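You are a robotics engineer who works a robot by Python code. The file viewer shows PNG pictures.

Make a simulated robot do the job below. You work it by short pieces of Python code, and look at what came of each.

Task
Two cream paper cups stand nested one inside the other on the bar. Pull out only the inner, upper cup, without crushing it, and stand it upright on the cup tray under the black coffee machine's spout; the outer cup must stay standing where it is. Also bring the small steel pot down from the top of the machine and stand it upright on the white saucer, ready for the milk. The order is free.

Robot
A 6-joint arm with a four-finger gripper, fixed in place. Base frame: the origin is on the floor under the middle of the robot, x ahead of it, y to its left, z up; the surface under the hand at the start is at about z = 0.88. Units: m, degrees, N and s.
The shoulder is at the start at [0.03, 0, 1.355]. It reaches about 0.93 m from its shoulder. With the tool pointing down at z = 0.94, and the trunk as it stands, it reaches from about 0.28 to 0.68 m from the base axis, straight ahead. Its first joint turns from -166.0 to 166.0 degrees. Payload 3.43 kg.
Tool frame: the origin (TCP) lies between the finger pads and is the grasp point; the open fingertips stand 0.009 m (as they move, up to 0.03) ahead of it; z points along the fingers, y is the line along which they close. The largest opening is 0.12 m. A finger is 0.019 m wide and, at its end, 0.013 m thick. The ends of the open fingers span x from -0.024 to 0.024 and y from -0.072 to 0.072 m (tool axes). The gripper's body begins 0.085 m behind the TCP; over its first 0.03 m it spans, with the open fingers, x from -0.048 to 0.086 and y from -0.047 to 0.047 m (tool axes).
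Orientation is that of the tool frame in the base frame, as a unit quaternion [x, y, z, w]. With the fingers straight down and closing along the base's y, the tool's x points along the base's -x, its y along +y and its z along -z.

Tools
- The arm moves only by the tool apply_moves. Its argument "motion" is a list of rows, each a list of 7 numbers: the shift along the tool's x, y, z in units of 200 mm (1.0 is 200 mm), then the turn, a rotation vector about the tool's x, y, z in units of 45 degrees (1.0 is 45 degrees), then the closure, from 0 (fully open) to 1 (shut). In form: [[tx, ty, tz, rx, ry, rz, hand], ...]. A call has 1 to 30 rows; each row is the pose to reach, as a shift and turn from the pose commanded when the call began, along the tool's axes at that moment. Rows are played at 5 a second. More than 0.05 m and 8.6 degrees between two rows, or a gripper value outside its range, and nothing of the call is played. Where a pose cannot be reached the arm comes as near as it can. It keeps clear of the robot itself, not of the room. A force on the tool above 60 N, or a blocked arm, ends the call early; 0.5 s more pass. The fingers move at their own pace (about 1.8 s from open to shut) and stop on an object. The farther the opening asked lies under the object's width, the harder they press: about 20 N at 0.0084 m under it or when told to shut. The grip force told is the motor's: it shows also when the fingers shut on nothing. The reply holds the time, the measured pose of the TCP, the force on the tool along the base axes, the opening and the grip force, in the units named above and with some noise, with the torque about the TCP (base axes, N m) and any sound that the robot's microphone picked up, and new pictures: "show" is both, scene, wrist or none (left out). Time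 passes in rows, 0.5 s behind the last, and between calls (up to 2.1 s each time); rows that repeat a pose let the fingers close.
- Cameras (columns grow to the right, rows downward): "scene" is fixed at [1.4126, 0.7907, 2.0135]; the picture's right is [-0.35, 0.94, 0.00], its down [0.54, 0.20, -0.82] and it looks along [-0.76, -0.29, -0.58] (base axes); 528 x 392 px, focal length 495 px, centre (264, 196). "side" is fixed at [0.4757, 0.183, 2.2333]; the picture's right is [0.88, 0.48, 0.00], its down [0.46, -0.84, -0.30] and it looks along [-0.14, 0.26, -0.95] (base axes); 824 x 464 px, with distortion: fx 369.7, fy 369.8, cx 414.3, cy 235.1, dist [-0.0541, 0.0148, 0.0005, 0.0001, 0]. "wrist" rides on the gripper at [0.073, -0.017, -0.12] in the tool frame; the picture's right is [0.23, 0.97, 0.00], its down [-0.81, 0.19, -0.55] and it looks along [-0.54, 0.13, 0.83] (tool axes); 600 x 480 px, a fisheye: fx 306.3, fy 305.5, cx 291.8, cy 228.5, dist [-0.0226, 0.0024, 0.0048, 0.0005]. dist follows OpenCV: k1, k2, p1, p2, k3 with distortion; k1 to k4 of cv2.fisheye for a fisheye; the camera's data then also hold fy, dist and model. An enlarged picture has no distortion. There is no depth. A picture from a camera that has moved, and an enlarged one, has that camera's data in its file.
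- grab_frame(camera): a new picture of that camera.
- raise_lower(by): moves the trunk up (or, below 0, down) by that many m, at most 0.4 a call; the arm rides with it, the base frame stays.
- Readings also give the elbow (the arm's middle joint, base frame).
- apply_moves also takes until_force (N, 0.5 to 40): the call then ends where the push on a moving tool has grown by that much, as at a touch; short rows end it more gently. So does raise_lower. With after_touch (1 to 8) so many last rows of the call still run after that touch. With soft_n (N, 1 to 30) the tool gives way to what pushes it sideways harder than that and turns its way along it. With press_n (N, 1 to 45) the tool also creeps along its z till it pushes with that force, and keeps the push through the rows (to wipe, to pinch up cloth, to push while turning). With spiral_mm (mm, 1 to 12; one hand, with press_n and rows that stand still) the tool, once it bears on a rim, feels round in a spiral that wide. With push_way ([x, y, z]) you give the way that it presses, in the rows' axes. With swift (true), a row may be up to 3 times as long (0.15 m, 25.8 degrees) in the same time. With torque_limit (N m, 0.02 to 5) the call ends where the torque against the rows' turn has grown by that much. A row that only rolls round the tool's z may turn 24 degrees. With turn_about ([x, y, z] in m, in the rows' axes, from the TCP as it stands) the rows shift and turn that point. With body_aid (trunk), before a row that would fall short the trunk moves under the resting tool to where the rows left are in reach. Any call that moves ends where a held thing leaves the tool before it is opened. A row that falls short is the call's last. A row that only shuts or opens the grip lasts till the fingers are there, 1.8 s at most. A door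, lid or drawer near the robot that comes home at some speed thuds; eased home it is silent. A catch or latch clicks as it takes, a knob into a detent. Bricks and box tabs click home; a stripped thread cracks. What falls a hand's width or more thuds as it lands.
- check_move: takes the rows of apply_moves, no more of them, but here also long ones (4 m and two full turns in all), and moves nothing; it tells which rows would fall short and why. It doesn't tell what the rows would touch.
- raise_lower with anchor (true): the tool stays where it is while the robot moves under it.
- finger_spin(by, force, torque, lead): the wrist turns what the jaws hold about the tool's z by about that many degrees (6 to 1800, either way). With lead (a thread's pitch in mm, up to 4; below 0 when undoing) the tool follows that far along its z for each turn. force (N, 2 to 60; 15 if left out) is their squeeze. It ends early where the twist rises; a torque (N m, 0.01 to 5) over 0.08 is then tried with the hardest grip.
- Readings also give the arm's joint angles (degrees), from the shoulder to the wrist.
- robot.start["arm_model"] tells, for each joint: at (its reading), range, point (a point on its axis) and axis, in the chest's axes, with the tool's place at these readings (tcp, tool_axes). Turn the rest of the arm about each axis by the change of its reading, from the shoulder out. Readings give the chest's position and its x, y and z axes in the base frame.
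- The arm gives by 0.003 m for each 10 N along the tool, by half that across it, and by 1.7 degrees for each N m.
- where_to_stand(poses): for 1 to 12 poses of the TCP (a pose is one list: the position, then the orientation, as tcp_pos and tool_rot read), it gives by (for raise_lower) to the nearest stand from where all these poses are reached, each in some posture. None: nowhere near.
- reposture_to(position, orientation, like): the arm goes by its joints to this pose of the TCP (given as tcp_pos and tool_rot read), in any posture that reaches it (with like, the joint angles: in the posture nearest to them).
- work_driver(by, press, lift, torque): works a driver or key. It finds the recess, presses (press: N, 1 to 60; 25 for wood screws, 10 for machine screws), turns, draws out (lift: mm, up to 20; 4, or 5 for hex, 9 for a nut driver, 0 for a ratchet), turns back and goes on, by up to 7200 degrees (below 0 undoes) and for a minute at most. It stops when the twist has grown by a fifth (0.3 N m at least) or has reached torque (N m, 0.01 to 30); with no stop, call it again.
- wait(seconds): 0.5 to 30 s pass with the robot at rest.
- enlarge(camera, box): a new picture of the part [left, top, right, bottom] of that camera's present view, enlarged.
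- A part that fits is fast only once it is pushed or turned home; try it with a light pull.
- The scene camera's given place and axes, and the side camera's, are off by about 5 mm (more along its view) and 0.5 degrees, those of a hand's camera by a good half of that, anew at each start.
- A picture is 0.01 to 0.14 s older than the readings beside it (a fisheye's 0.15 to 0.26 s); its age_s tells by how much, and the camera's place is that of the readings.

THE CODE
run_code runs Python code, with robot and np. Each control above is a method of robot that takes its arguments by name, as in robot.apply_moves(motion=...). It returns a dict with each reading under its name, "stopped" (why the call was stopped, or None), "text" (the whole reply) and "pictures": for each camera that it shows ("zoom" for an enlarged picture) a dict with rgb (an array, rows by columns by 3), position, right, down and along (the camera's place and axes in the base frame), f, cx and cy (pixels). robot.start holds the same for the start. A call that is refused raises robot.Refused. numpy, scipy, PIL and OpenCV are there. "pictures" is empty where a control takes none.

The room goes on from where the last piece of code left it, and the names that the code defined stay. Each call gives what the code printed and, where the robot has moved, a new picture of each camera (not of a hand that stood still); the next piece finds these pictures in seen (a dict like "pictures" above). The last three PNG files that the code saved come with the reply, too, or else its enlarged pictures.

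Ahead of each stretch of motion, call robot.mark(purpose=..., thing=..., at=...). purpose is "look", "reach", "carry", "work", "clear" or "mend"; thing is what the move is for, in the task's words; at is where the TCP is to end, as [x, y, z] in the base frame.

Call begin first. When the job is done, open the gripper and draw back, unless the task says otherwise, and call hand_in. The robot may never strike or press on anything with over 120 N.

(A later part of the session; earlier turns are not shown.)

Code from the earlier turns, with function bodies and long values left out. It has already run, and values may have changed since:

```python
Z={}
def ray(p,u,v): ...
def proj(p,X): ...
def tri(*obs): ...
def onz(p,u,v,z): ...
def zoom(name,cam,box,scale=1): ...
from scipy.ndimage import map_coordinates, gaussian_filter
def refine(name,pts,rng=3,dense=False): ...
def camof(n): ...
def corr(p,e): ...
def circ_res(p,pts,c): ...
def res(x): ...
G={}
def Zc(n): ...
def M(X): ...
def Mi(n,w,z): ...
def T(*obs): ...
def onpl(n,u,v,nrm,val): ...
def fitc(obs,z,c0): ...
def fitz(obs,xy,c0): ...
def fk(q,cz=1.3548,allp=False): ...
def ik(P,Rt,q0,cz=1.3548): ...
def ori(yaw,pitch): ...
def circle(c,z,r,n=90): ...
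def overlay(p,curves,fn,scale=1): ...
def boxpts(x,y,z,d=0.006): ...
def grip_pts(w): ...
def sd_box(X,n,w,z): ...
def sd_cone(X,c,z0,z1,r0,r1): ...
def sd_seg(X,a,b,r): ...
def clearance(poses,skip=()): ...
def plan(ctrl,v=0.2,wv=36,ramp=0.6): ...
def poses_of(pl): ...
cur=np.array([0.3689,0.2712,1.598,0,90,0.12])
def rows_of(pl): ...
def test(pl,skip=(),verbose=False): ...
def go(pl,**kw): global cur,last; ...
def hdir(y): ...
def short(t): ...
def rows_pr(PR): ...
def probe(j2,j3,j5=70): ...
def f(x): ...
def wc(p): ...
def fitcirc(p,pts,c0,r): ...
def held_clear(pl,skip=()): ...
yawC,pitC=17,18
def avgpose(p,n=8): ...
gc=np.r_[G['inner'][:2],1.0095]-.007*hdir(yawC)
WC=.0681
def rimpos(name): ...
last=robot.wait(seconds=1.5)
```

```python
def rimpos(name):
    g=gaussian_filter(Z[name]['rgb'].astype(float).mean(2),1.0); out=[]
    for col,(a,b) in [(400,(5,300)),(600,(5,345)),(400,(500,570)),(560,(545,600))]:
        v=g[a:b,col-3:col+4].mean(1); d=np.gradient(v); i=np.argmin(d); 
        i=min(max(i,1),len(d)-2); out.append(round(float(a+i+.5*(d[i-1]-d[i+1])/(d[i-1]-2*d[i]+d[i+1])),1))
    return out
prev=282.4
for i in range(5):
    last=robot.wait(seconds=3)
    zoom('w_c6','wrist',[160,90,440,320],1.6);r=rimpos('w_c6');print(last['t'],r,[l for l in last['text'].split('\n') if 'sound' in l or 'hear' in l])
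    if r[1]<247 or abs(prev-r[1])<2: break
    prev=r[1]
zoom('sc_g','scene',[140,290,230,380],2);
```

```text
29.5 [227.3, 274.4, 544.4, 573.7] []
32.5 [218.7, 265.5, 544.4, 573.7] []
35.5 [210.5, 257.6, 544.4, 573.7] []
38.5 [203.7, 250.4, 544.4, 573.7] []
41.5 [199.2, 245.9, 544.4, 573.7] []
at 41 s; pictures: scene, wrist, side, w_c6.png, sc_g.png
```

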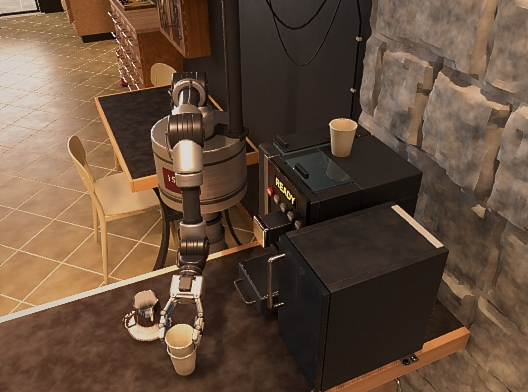

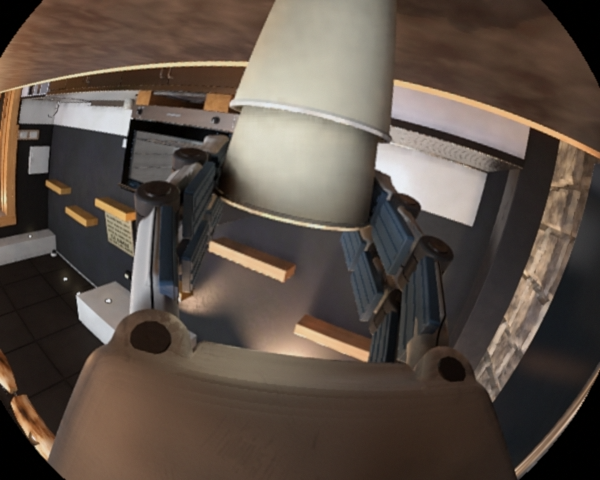

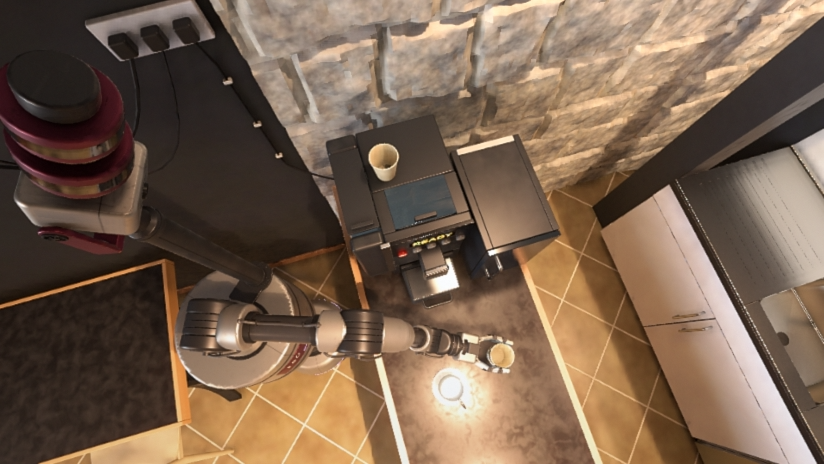

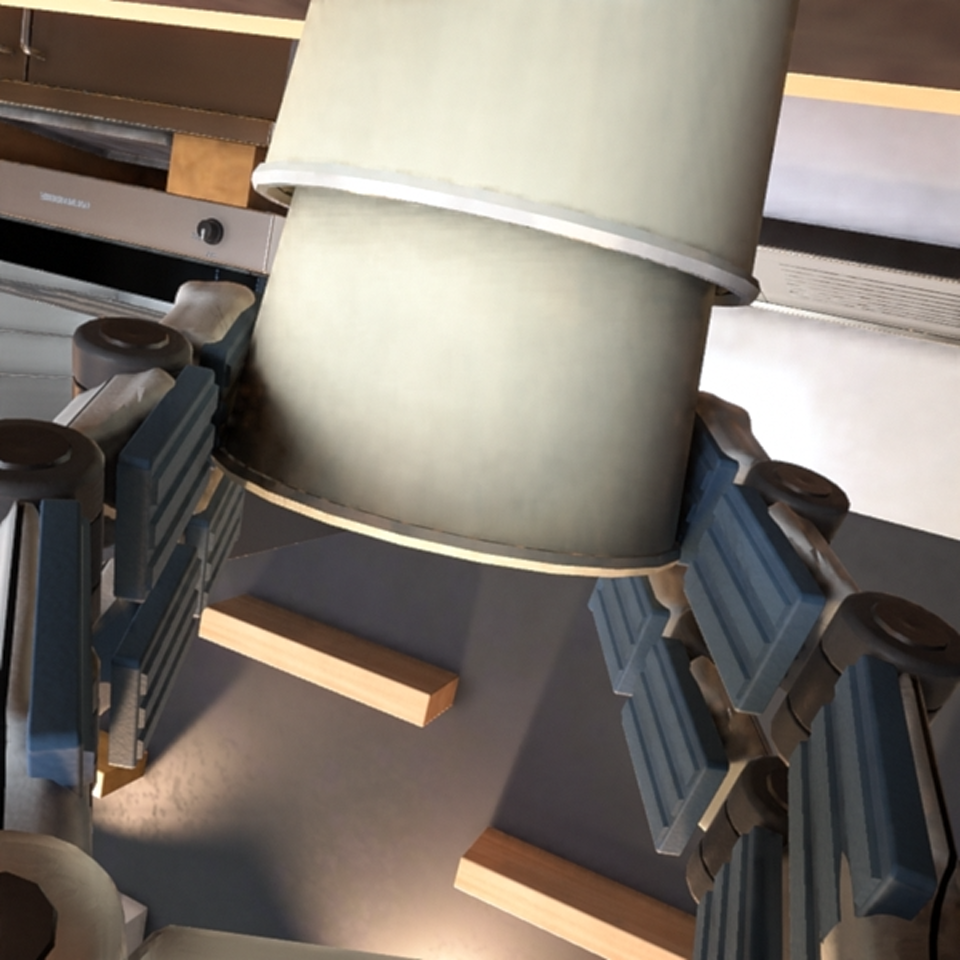

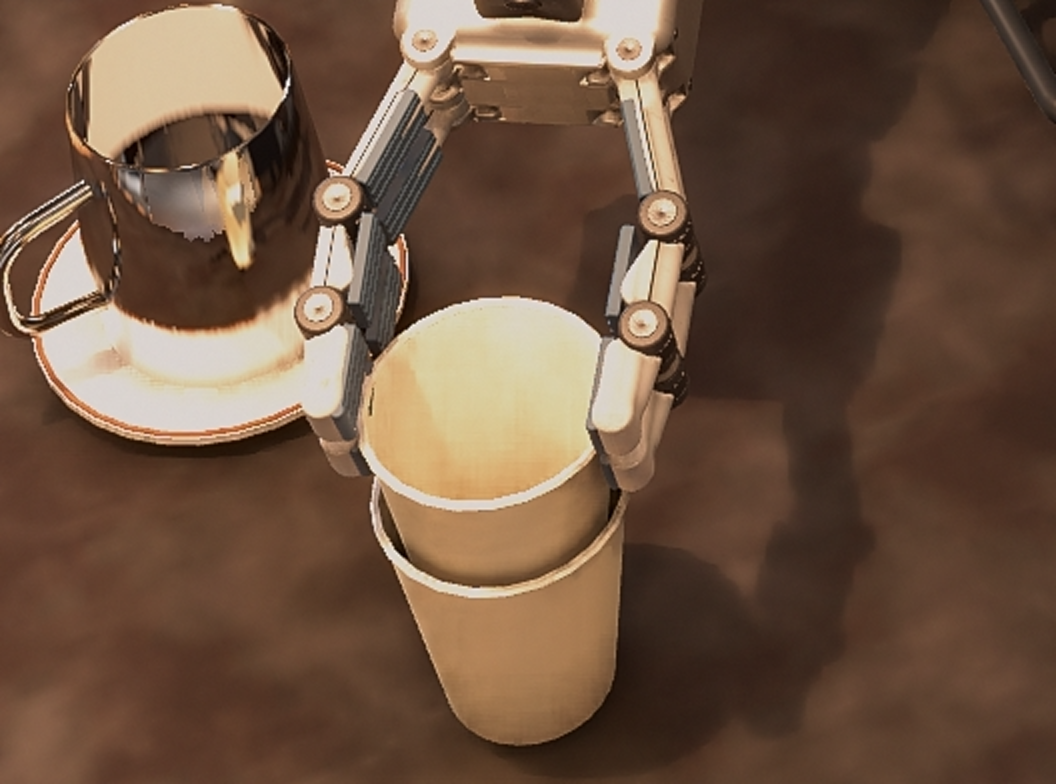

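```python
go(plan([cur,[*(gc+[0,0,.014]),yawC,pitC,WC]],v=.004,ramp=.3))
zoom('w_c6','wrist',[160,90,440,320],1.6);print(last['t'],rimpos('w_c6'))
zoom('sc_g','scene',[140,290,230,380],2);
```

```text
t: 43.9
tcp_pos: [0.7146, 0.2957, 1.022]
tool_rot: [-0.119, 0.799, 0.086, 0.583]
force: [-0.6, 0.7, -1.2]
torque: [0.03, -0.01, 0.01]
width: 0.0697
gripper_force: 2.3
joint angles: [-26.4, 79.0, 0.0, 78.7, 11.8, -50.2, -4.7]
elbow: [0.3463, 0.1597, 1.388]
joints allow a turn about the tool's z of: [170.0, -160.0]
trunk travel left (down, up): [-0.266, 0.174]
chest position: [-0.0007, -0.0005, 1.3548]
chest axes: [[1.0, 0.0, 0.0], [0.0, 1.0, 0.0], [0.0, 0.0, 1.0]]
err [-0.0002 -0.0004 -0.0015] [-0.0079 -0.2348 -0.113 ]
43.9 [196.1, 242.1, 544.4, 573.7]
at 44 s; pictures: scene, wrist, side, w_c6.png, sc_g.png
```

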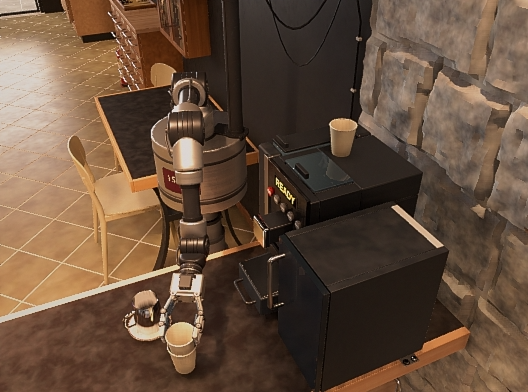

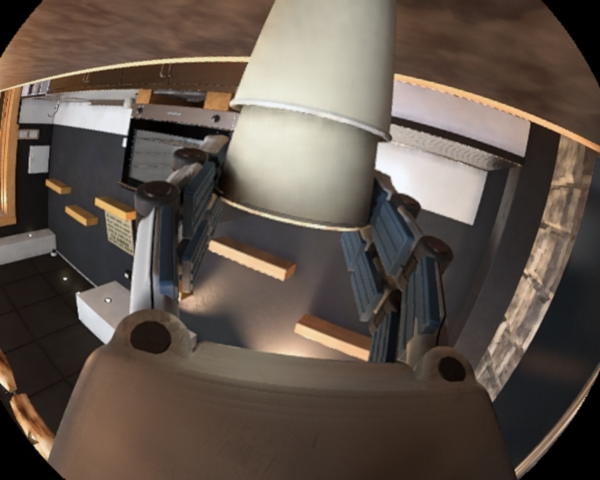

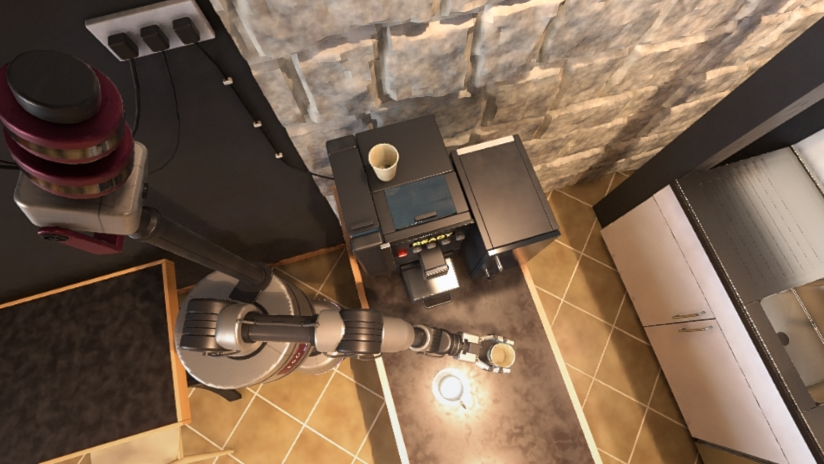

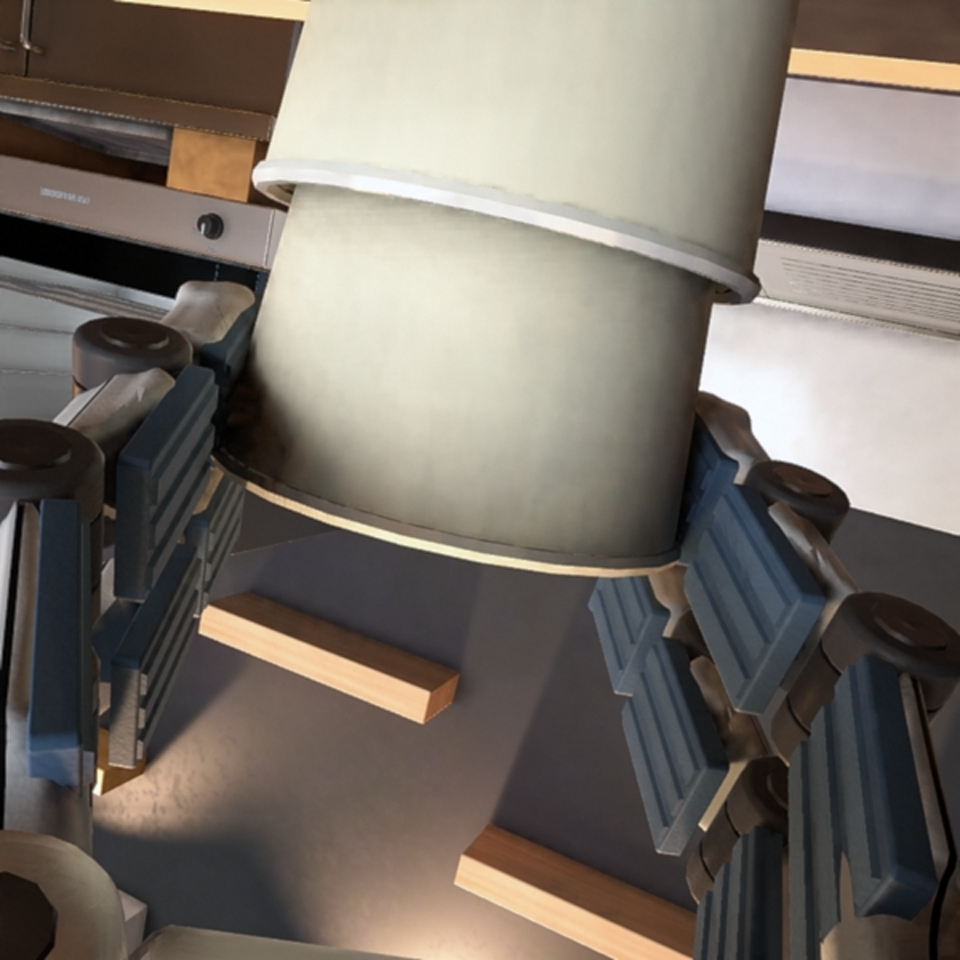

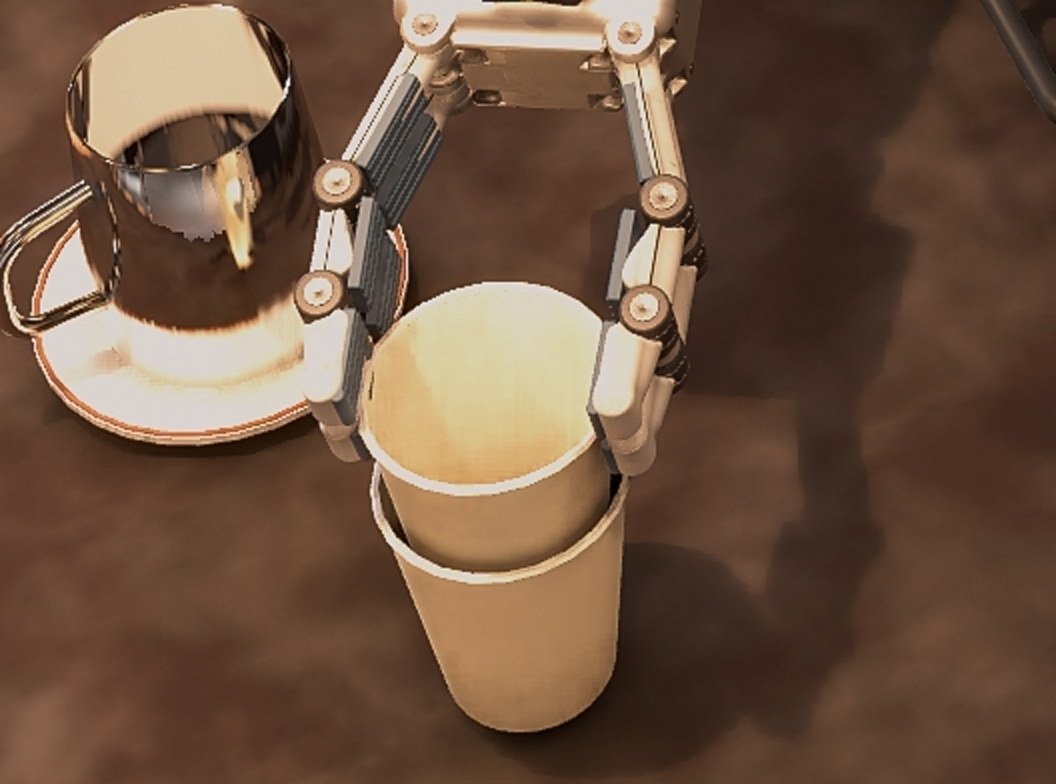

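```python
prev=242.1
for i in range(6):
    last=robot.wait(seconds=4)
    zoom('w_c6','wrist',[160,90,440,320],1.6);r=rimpos('w_c6');print(last['t'],r)
    if r[1]<202 or abs(prev-r[1])<1.5: break
    prev=r[1]
zoom('sc_g','scene',[140,290,230,380],2);
```

```text
47.9 [192.3, 238.7, 544.4, 573.7]
51.9 [190.1, 236.2, 544.4, 573.7]
55.9 [188.3, 234.1, 544.4, 573.7]
59.9 [186.7, 233.2, 544.3, 573.7]
at 60 s; pictures: scene, wrist, side, w_c6.png, sc_g.png
```

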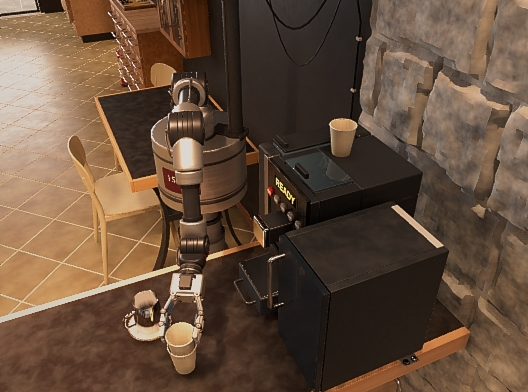

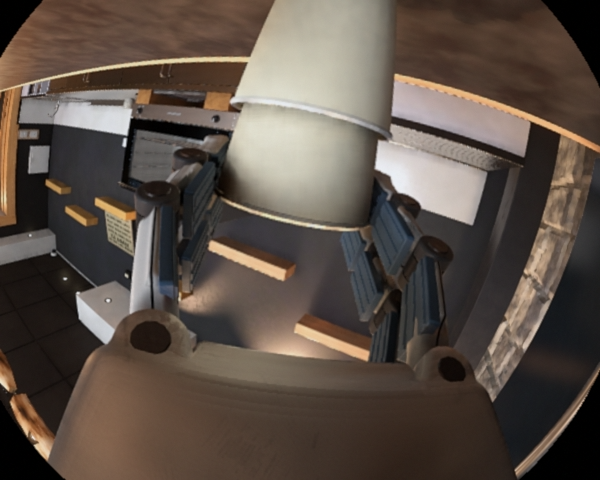

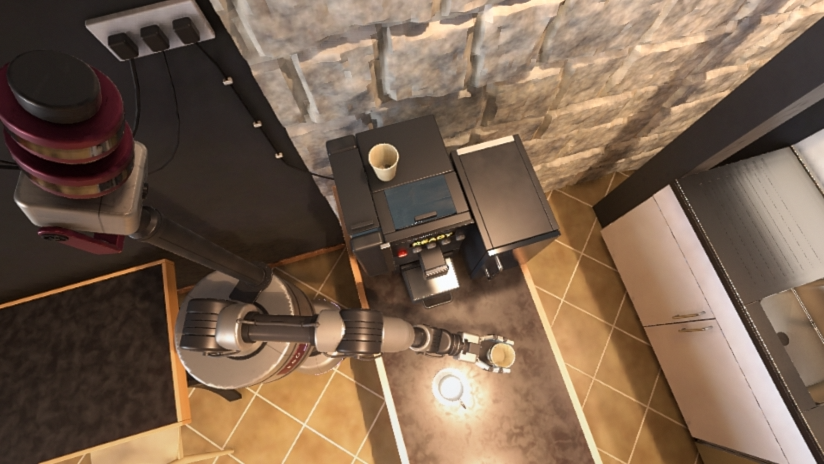

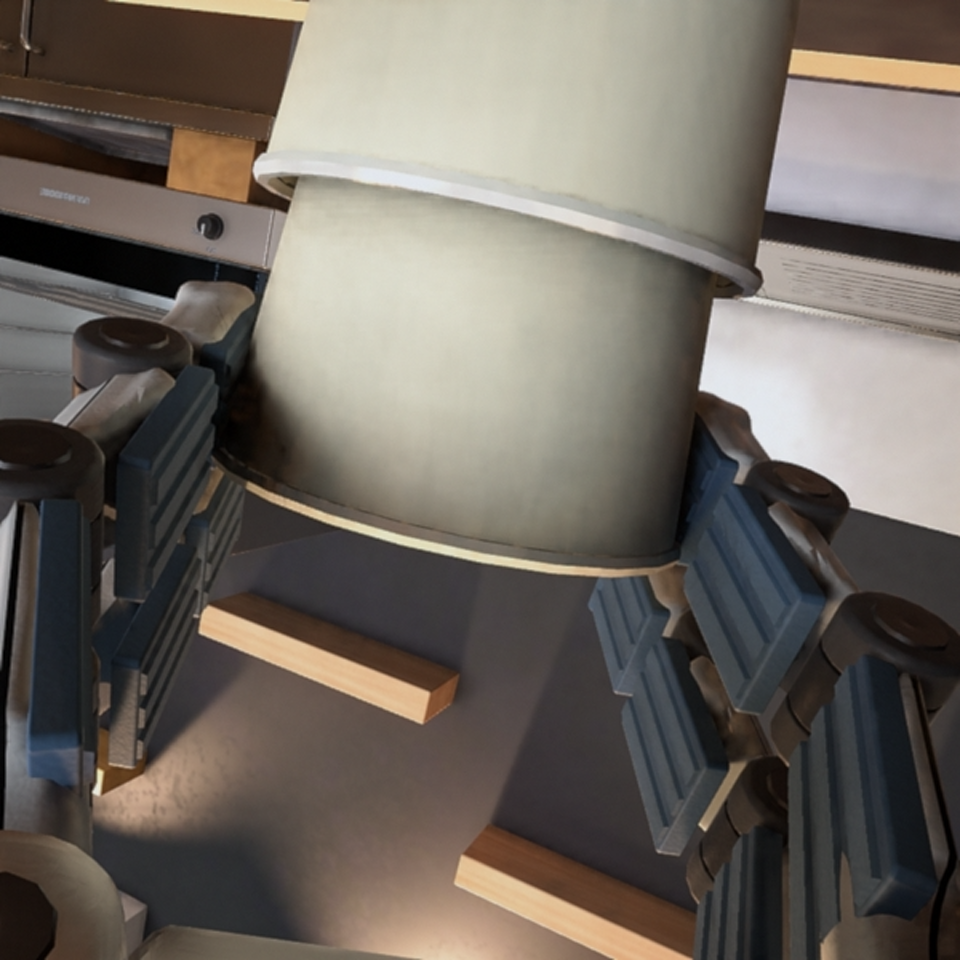

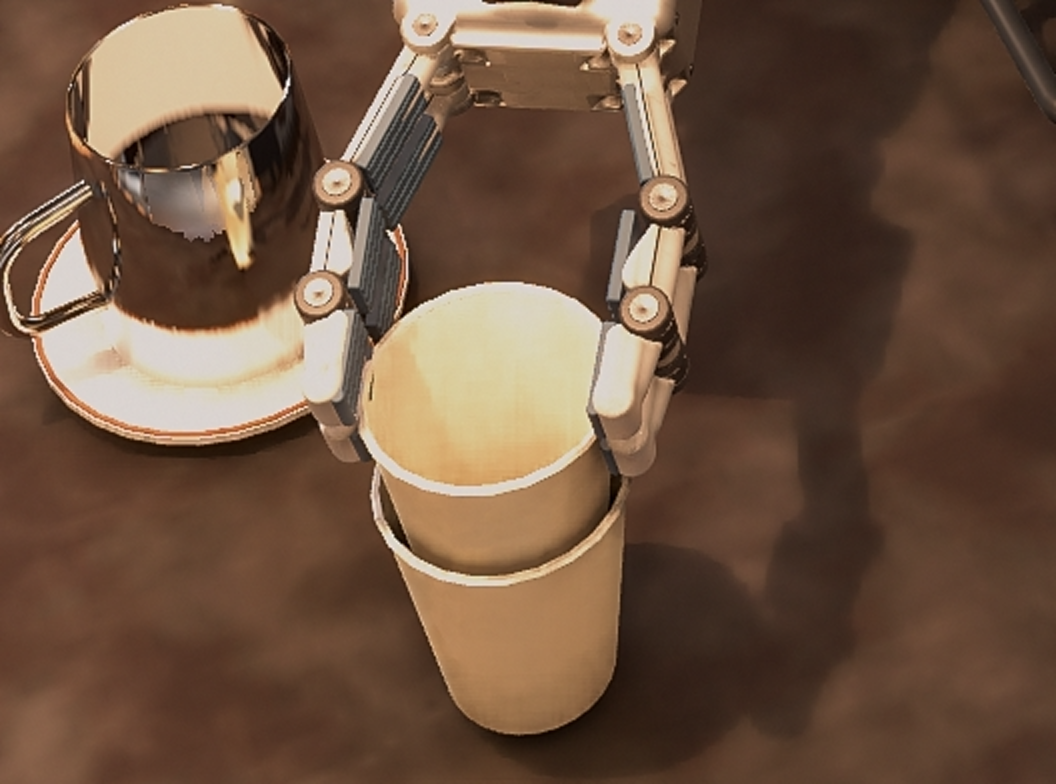

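```python
for i in range(5):
    last=robot.wait(seconds=5)
    zoom('w_c6','wrist',[160,90,440,320],1.6);r=rimpos('w_c6');print(last['t'],r)
    if r[1]<212: break
print(last['text'])
zoom('sc_g','scene',[140,290,230,380],2);
```

```text
64.9 [185.5, 232.0, 544.3, 573.7]
69.9 [184.8, 231.1, 544.3, 573.7]
74.9 [119.9, 162.3, 536.5, 566.1]
t: 74.9
tcp_pos: [0.7146, 0.2957, 1.0219]
tool_rot: [-0.119, 0.799, 0.086, 0.583]
force: [-0.8, 0.0, 0.2]
mean force: [0.04, 0.08, -0.15]
torque: [0.02, 0.03, -0.02]
width: 0.0687
gripper_force: 1.0
joint angles: [-26.4, 79.0, 0.0, 78.7, 11.8, -50.2, -4.7]
elbow: [0.3463, 0.1597, 1.388]
trunk travel left (down, up): [-0.266, 0.174]
chest position: [-0.0007, -0.0005, 1.3548]
chest axes: [[1.0, 0.0, 0.0], [0.0, 1.0, 0.0], [0.0, 0.0, 1.0]]
at 75 s; pictures: scene, wrist, side, w_c6.png, sc_g.png
```

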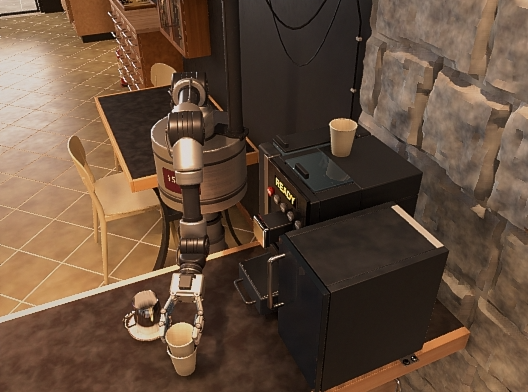

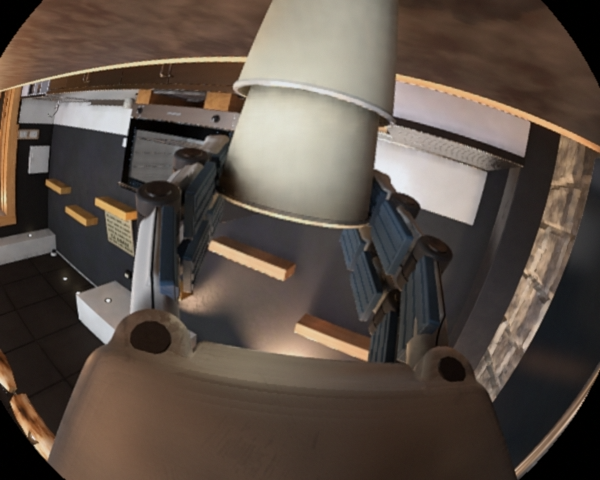

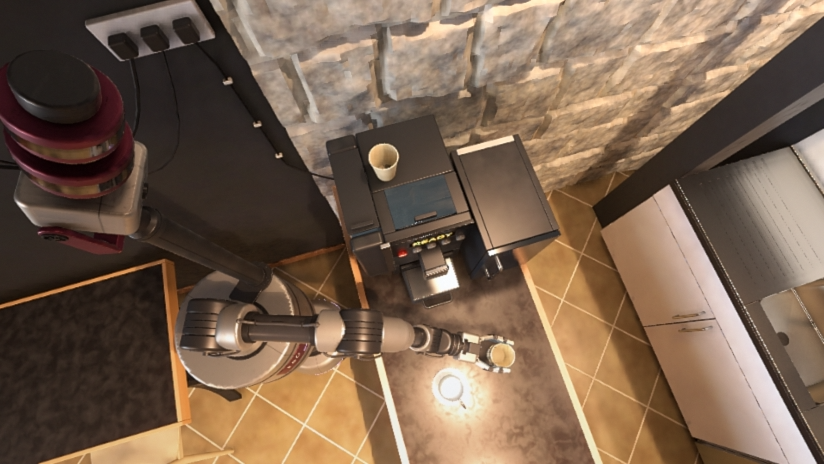

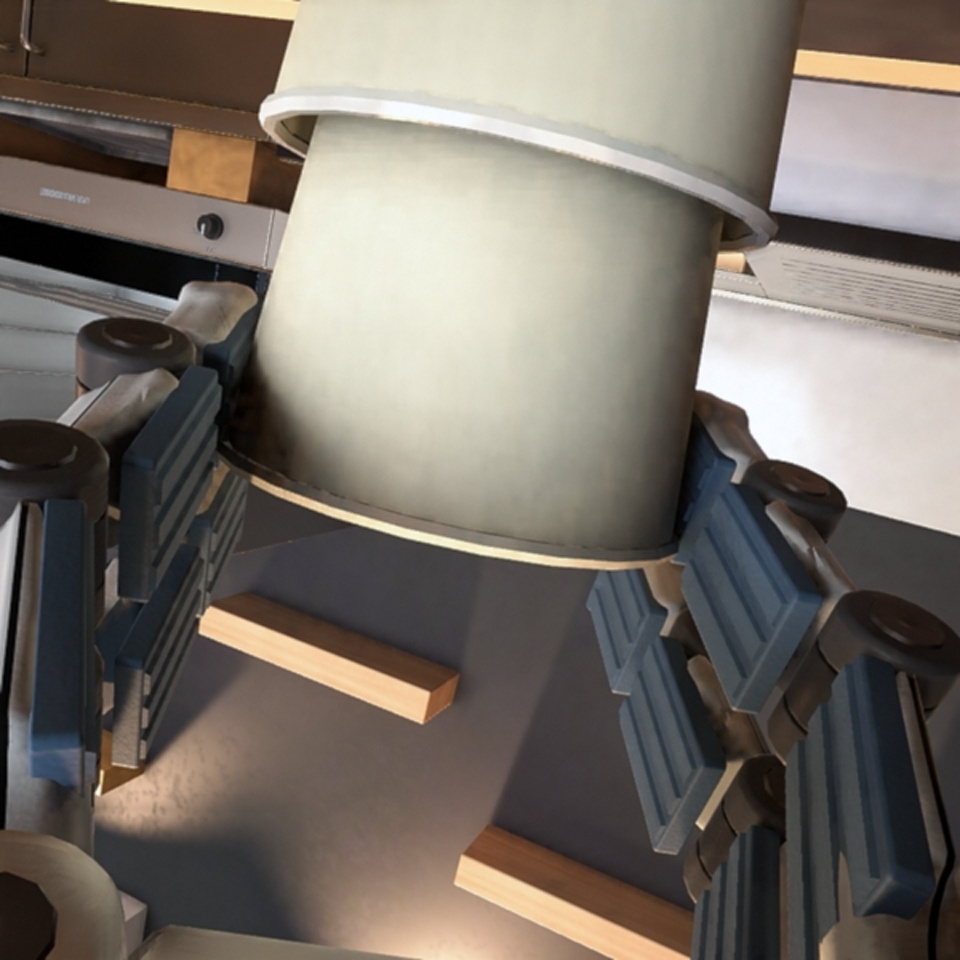

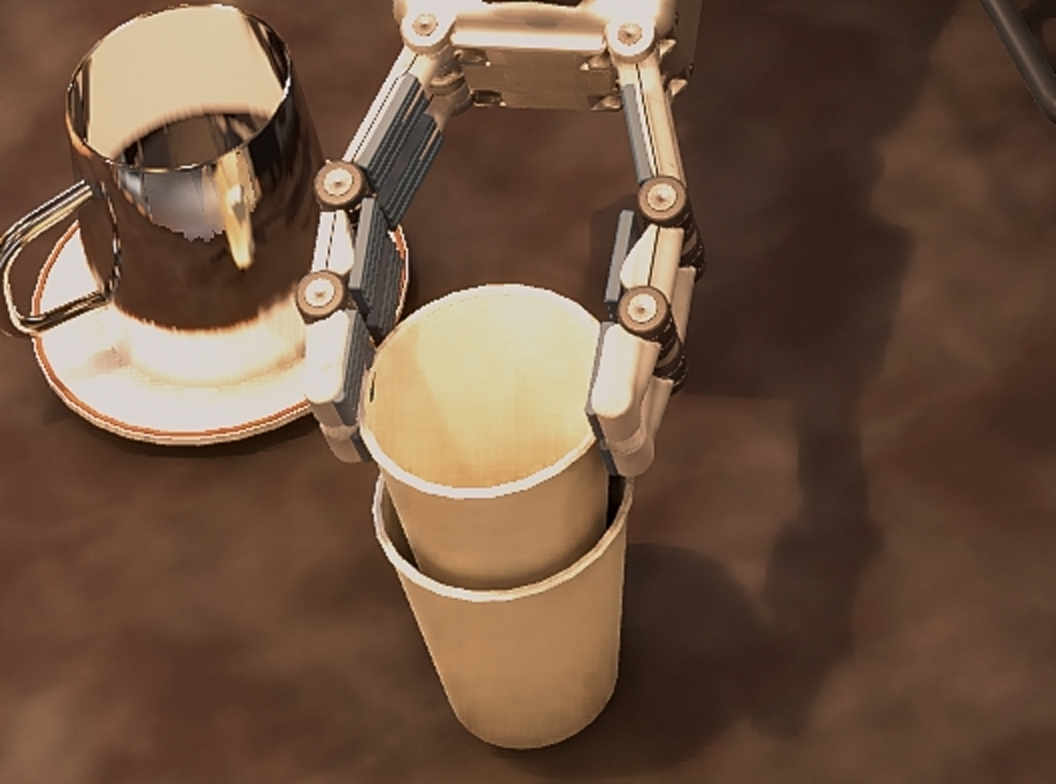

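```python
robot.mark(purpose="work",thing="inner paper cup",at=[float(gc[0]),float(gc[1]),1.09])
go(plan([cur,[gc[0],gc[1],1.09,yawC,pitC,WC]],v=.045,ramp=.6))
zoom('w_c6','wrist',[160,90,440,320],1.6);print(last['t'],rimpos('w_c6'))
zoom('sc_g','scene',[130,270,230,380],2);
```

```text
t: 77.4
tcp_pos: [0.7152, 0.2964, 1.0892]
tool_rot: [-0.119, 0.799, 0.086, 0.583]
force: [-0.3, -0.2, -0.8]
torque: [0.0, 0.01, -0.02]
width: 0.0687
gripper_force: 1.3
joint angles: [-26.3, 69.0, 0.0, 86.5, 12.1, -48.1, -5.3]
elbow: [0.3366, 0.154, 1.4474]
joints allow a turn about the tool's z of: [170.0, -160.0]
trunk travel left (down, up): [-0.266, 0.174]
chest position: [-0.0007, -0.0005, 1.3548]
chest axes: [[1.0, 0.0, 0.0], [0.0, 1.0, 0.0], [0.0, 0.0, 1.0]]
err [ 0.0004  0.0003 -0.0008] [-0.0079 -0.2348 -0.113 ]
77.4 [159.6, 212.5, 536.9, 566.5]
at 77 s; pictures: scene, wrist, side, w_c6.png, sc_g.png
```

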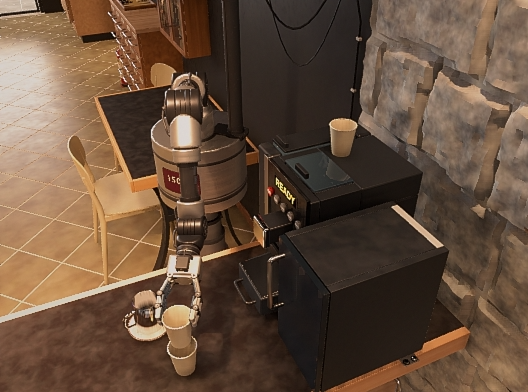

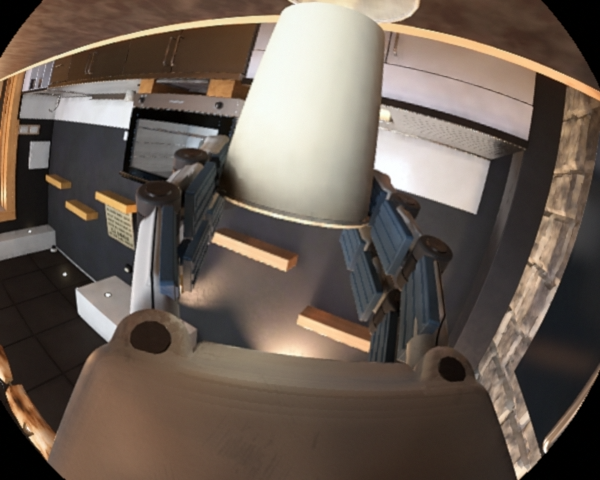

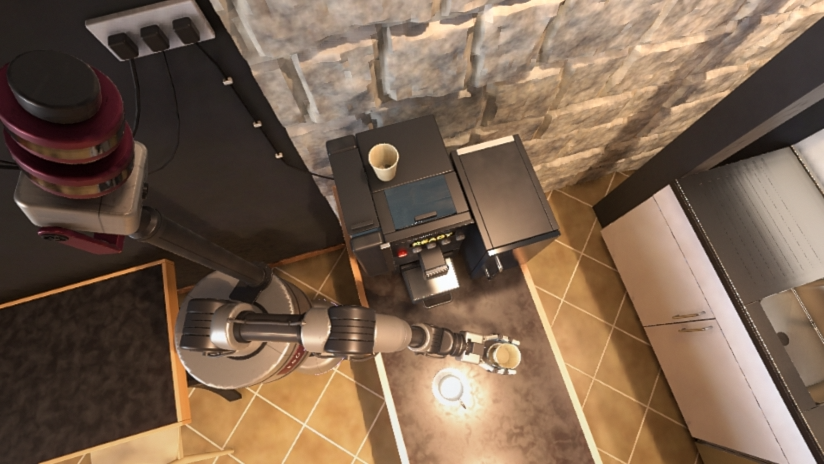

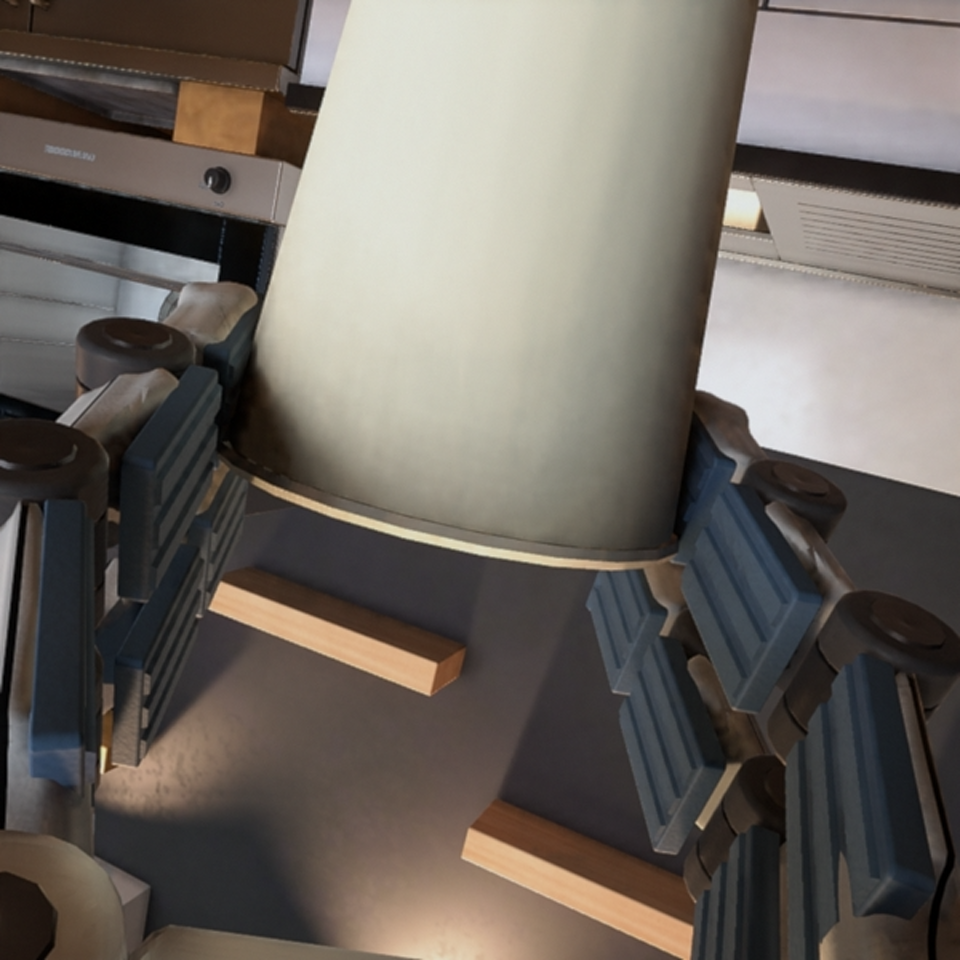

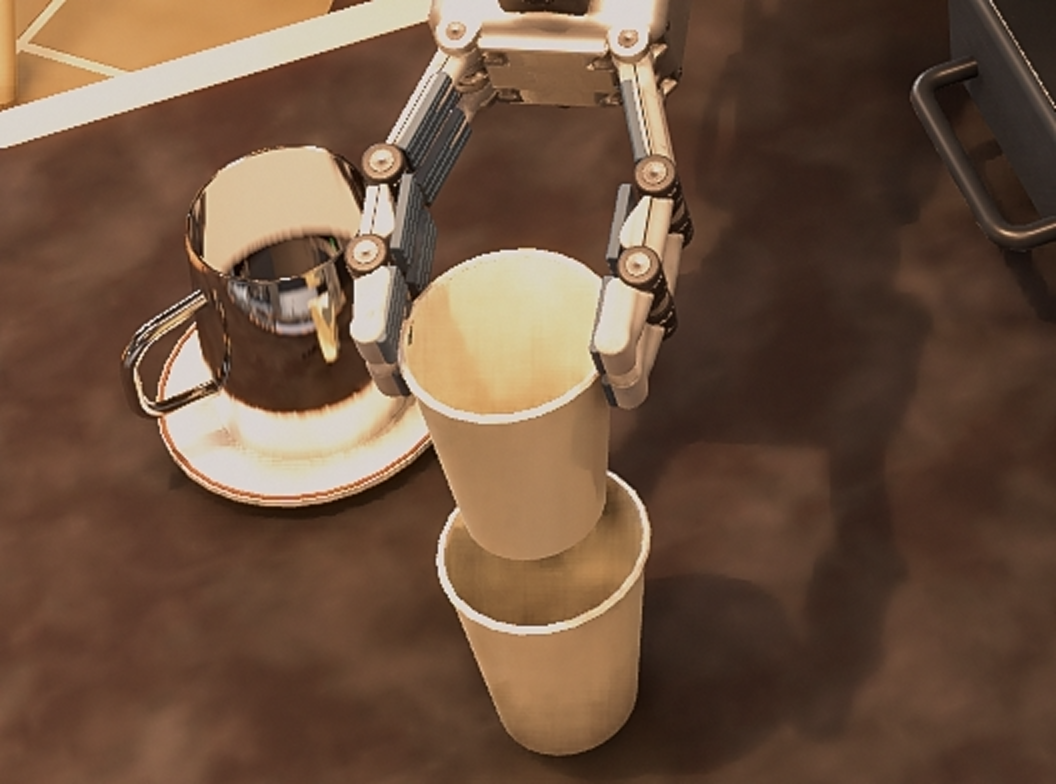

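```python
Rg=ori(yawC,pitC)
held=Rg.inv().apply(np.vstack([circle(G['inner'],z,r,30) for z,r in[(.915,.026),(.96,.032),(1.0055,.038)]])-gc)
yawT=125
tp=Mi(-.005,.582,.986+.0945)-.007*hdir(yawT)
preT=tp-.10*hdir(yawT)+[0,0,.012]
pl=plan([cur,[.66,.29,1.10,45,pitC,WC],[.52,.275,1.10,112,pitC,WC],[*preT,yawT,pitC,WC]],v=.12,wv=32,ramp=.8)
full=np.vstack([pl,plan([pl[-1],[*(tp+[0,0,.007]),yawT,pitC,WC]],v=.1)])
test(full,skip=('inner',),verbose=True);print(held_clear(full,('inner',)))
print(clearance([(tp,ori(yawT,pitC),.095)],('inner',)))
```

```text
[[   0.714    0.296    1.09    17.      18.     -26.      69.      87.      11.     -48.      -5.   ]
 [   0.71     0.296    1.091   19.      18.     -25.      68.      88.       8.     -49.      -3.   ]
 [   0.702    0.295    1.092   23.      18.     -24.      67.      90.       1.     -50.      -0.   ]
 [   0.691    0.293    1.094   29.      18.     -21.      66.      93.      -9.     -52.       3.   ]
 [   0.679    0.292    1.095   35.      18.     -19.      66.      95.     -20.     -53.       7.   ]
 [   0.666    0.291    1.097   41.      18.     -16.      65.      96.     -29.     -55.      10.   ]
 [   0.654    0.289    1.098   47.      18.     -14.      65.      96.     -39.     -56.      13.   ]
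 [   0.642    0.288    1.099   54.      18.     -12.      65.      95.     -48.     -58.      15.   ]
 [   0.629    0.287    1.099   60.      18.     -10.      65.      94.     -57.     -60.      18.   ]
 [   0.617    0.285    1.1     66.      18.      -8.      66.      92.     -66.     -61.      21.   ]
 [   0.604    0.284    1.1     72.      18.      -7.      67.      90.     -74.     -64.      24.   ]
 [   0.591    0.283    1.1     78.      18.      -6.      68.      87.     -82.     -66.      27.   ]
 [   0.578    0.282    1.1     84.      18.      -5.      69.      84.     -89.     -69.      29.   ]
 [   0.565    0.282    1.1     90.      18.      -5.      70.      81.     -95.     -72.      31.   ]
 [   0.551    0.283    1.099   96.      18.      -5.      71.      77.    -100.     -75.      33.   ]
 [   0.537    0.286    1.099  102.      18.      -6.      72.      74.    -105.     -79.      34.   ]
 [   0.521    0.291    1.098  108.      18.      -7.      74.      71.    -110.     -82.      35.   ]
 [   0.504    0.3      1.097  114.      18.      -8.      75.      68.    -113.     -85.      36.   ]
 [   0.487    0.311    1.095  120.      18.     -11.      76.      65.    -116.     -88.      36.   ]
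 [   0.475    0.322    1.093  123.      18.     -12.      77.      64.    -118.     -89.      36.   ]
 [   0.47     0.327    1.093  125.      18.     -13.      77.      63.    -118.     -89.      36.   ]
 [   0.469    0.327    1.092  125.      18.     -13.      77.      63.    -118.     -89.      36.   ]
 [   0.469    0.329    1.092  125.      18.     -13.      77.      63.    -118.     -89.      36.   ]
 [   0.464    0.335    1.092  125.      18.     -14.      77.      64.    -117.     -88.      36.   ]
 [   0.455    0.348    1.091  125.      18.     -15.      76.      66.    -116.     -87.      35.   ]
 [   0.445    0.362    1.09   125.      18.     -17.      76.      68.    -115.     -86.      35.   ]
 [   0.436    0.375    1.09   125.      18.     -19.      75.      69.    -114.     -85.      34.   ]
 [   0.426    0.389    1.089  125.      18.     -20.      75.      71.    -112.     -83.      34.   ]
 [   0.418    0.401    1.088  125.      18.     -22.      74.      72.    -111.     -82.      33.   ]
 [   0.413    0.408    1.088  125.      18.     -23.      74.      72.    -110.     -82.      33.   ]
 [   0.412    0.409    1.088  125.      18.     -23.      74.      73.    -110.     -82.      33.   ]]
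rows 31 ik err 0.0 max dq [ 2.5  1.3  0.   3.3 10.1  3.3  3.7] end [ -22.7   74.1    0.    72.6 -110.1  -81.6   32.9]
{'machine': (0.0216, 'pad', 30), 'spout': (0.0011, 'pad', 30), 'pot': (0.042, 'body', 5)}
every row is in reach
{'machine': (0.017, 30), 'spout': (0.0346, 25), 'tray': (0.007, 30), 'trayh': (0.0455, 27), 'outer': (0.0231, 0)}
{'machine': (0.0253, 'pad', 0), 'spout': (0.0132, 'pad', 0)}
at 77 s; pictures: scene, wrist, side
```

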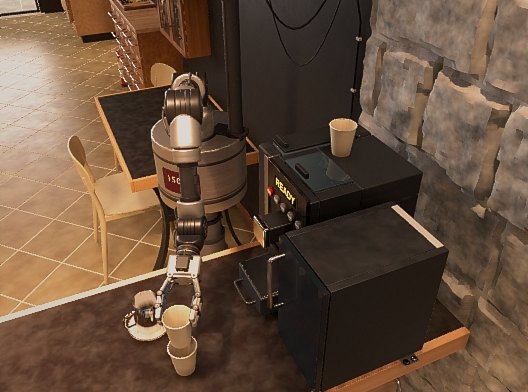

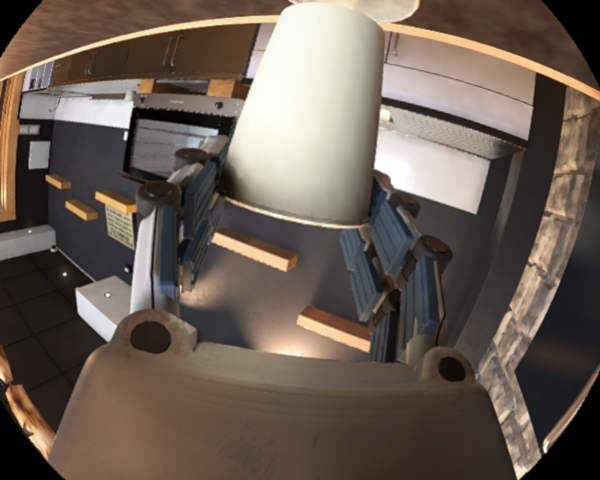

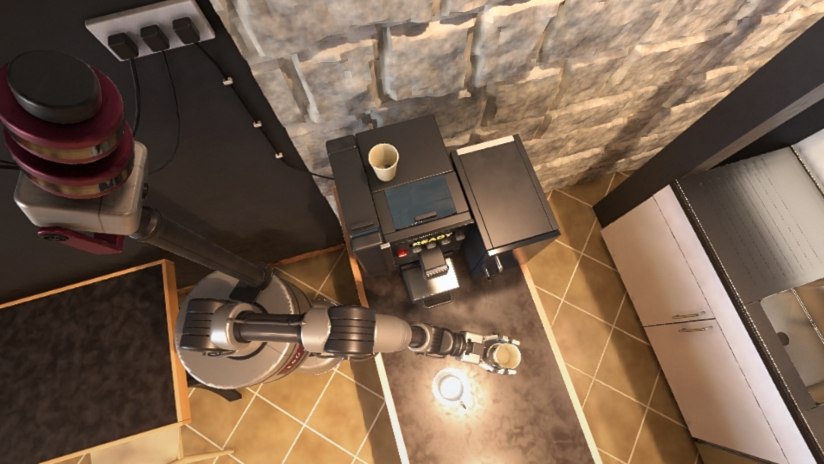

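```python
robot.mark(purpose="carry",thing="inner paper cup",at=[float(a) for a in tp])
go(pl)
zoom('w_c6','wrist',[160,90,440,320],1.6);print(last['t'],rimpos('w_c6'))
p=zoom('w_sp','wrist',[170,0,440,370],1.8)
def rect(n,w,z): return np.array([Mi(n[0],w[0],z),Mi(n[1],w[0],z),Mi(n[1],w[1],z),Mi(n[0],w[1],z),Mi(n[0],w[0],z)])
overlay(wc(p),[rect((-.053,.049),(.503,.6616),.986),rect((0,.02),(.545,.617),1.122),rect((-.065,0),(.549,.613),1.13)],'o1.png')
zoom('sc_g','scene',[180,200,320,330],2);
```

```text
t: 82.2
tcp_pos: [0.4693, 0.3278, 1.0919]
tool_rot: [0.719, -0.374, -0.519, -0.271]
force: [0.5, 0.4, -0.7]
torque: [0.02, -0.02, -0.03]
width: 0.0687
gripper_force: 0.9
joint angles: [-13.2, 77.3, 0.0, 63.0, -118.1, -89.2, 36.3]
elbow: [0.3747, 0.0786, 1.3974]
joints allow a turn about the tool's z of: [130.0, -200.0]
trunk travel left (down, up): [-0.266, 0.174]
chest position: [-0.0006, -0.0005, 1.3548]
chest axes: [[1.0, 0.0, -0.0001], [0.0, 1.0, 0.0], [0.0001, 0.0, 1.0]]
err [-0.0001  0.0004 -0.0006] [-0.2047 -0.2472 -0.0257]
82.2 [149.2, 291.9, 536.1, 565.4]
at 82 s; pictures: scene, wrist, side, w_sp.png, o1.png, sc_g.png
```

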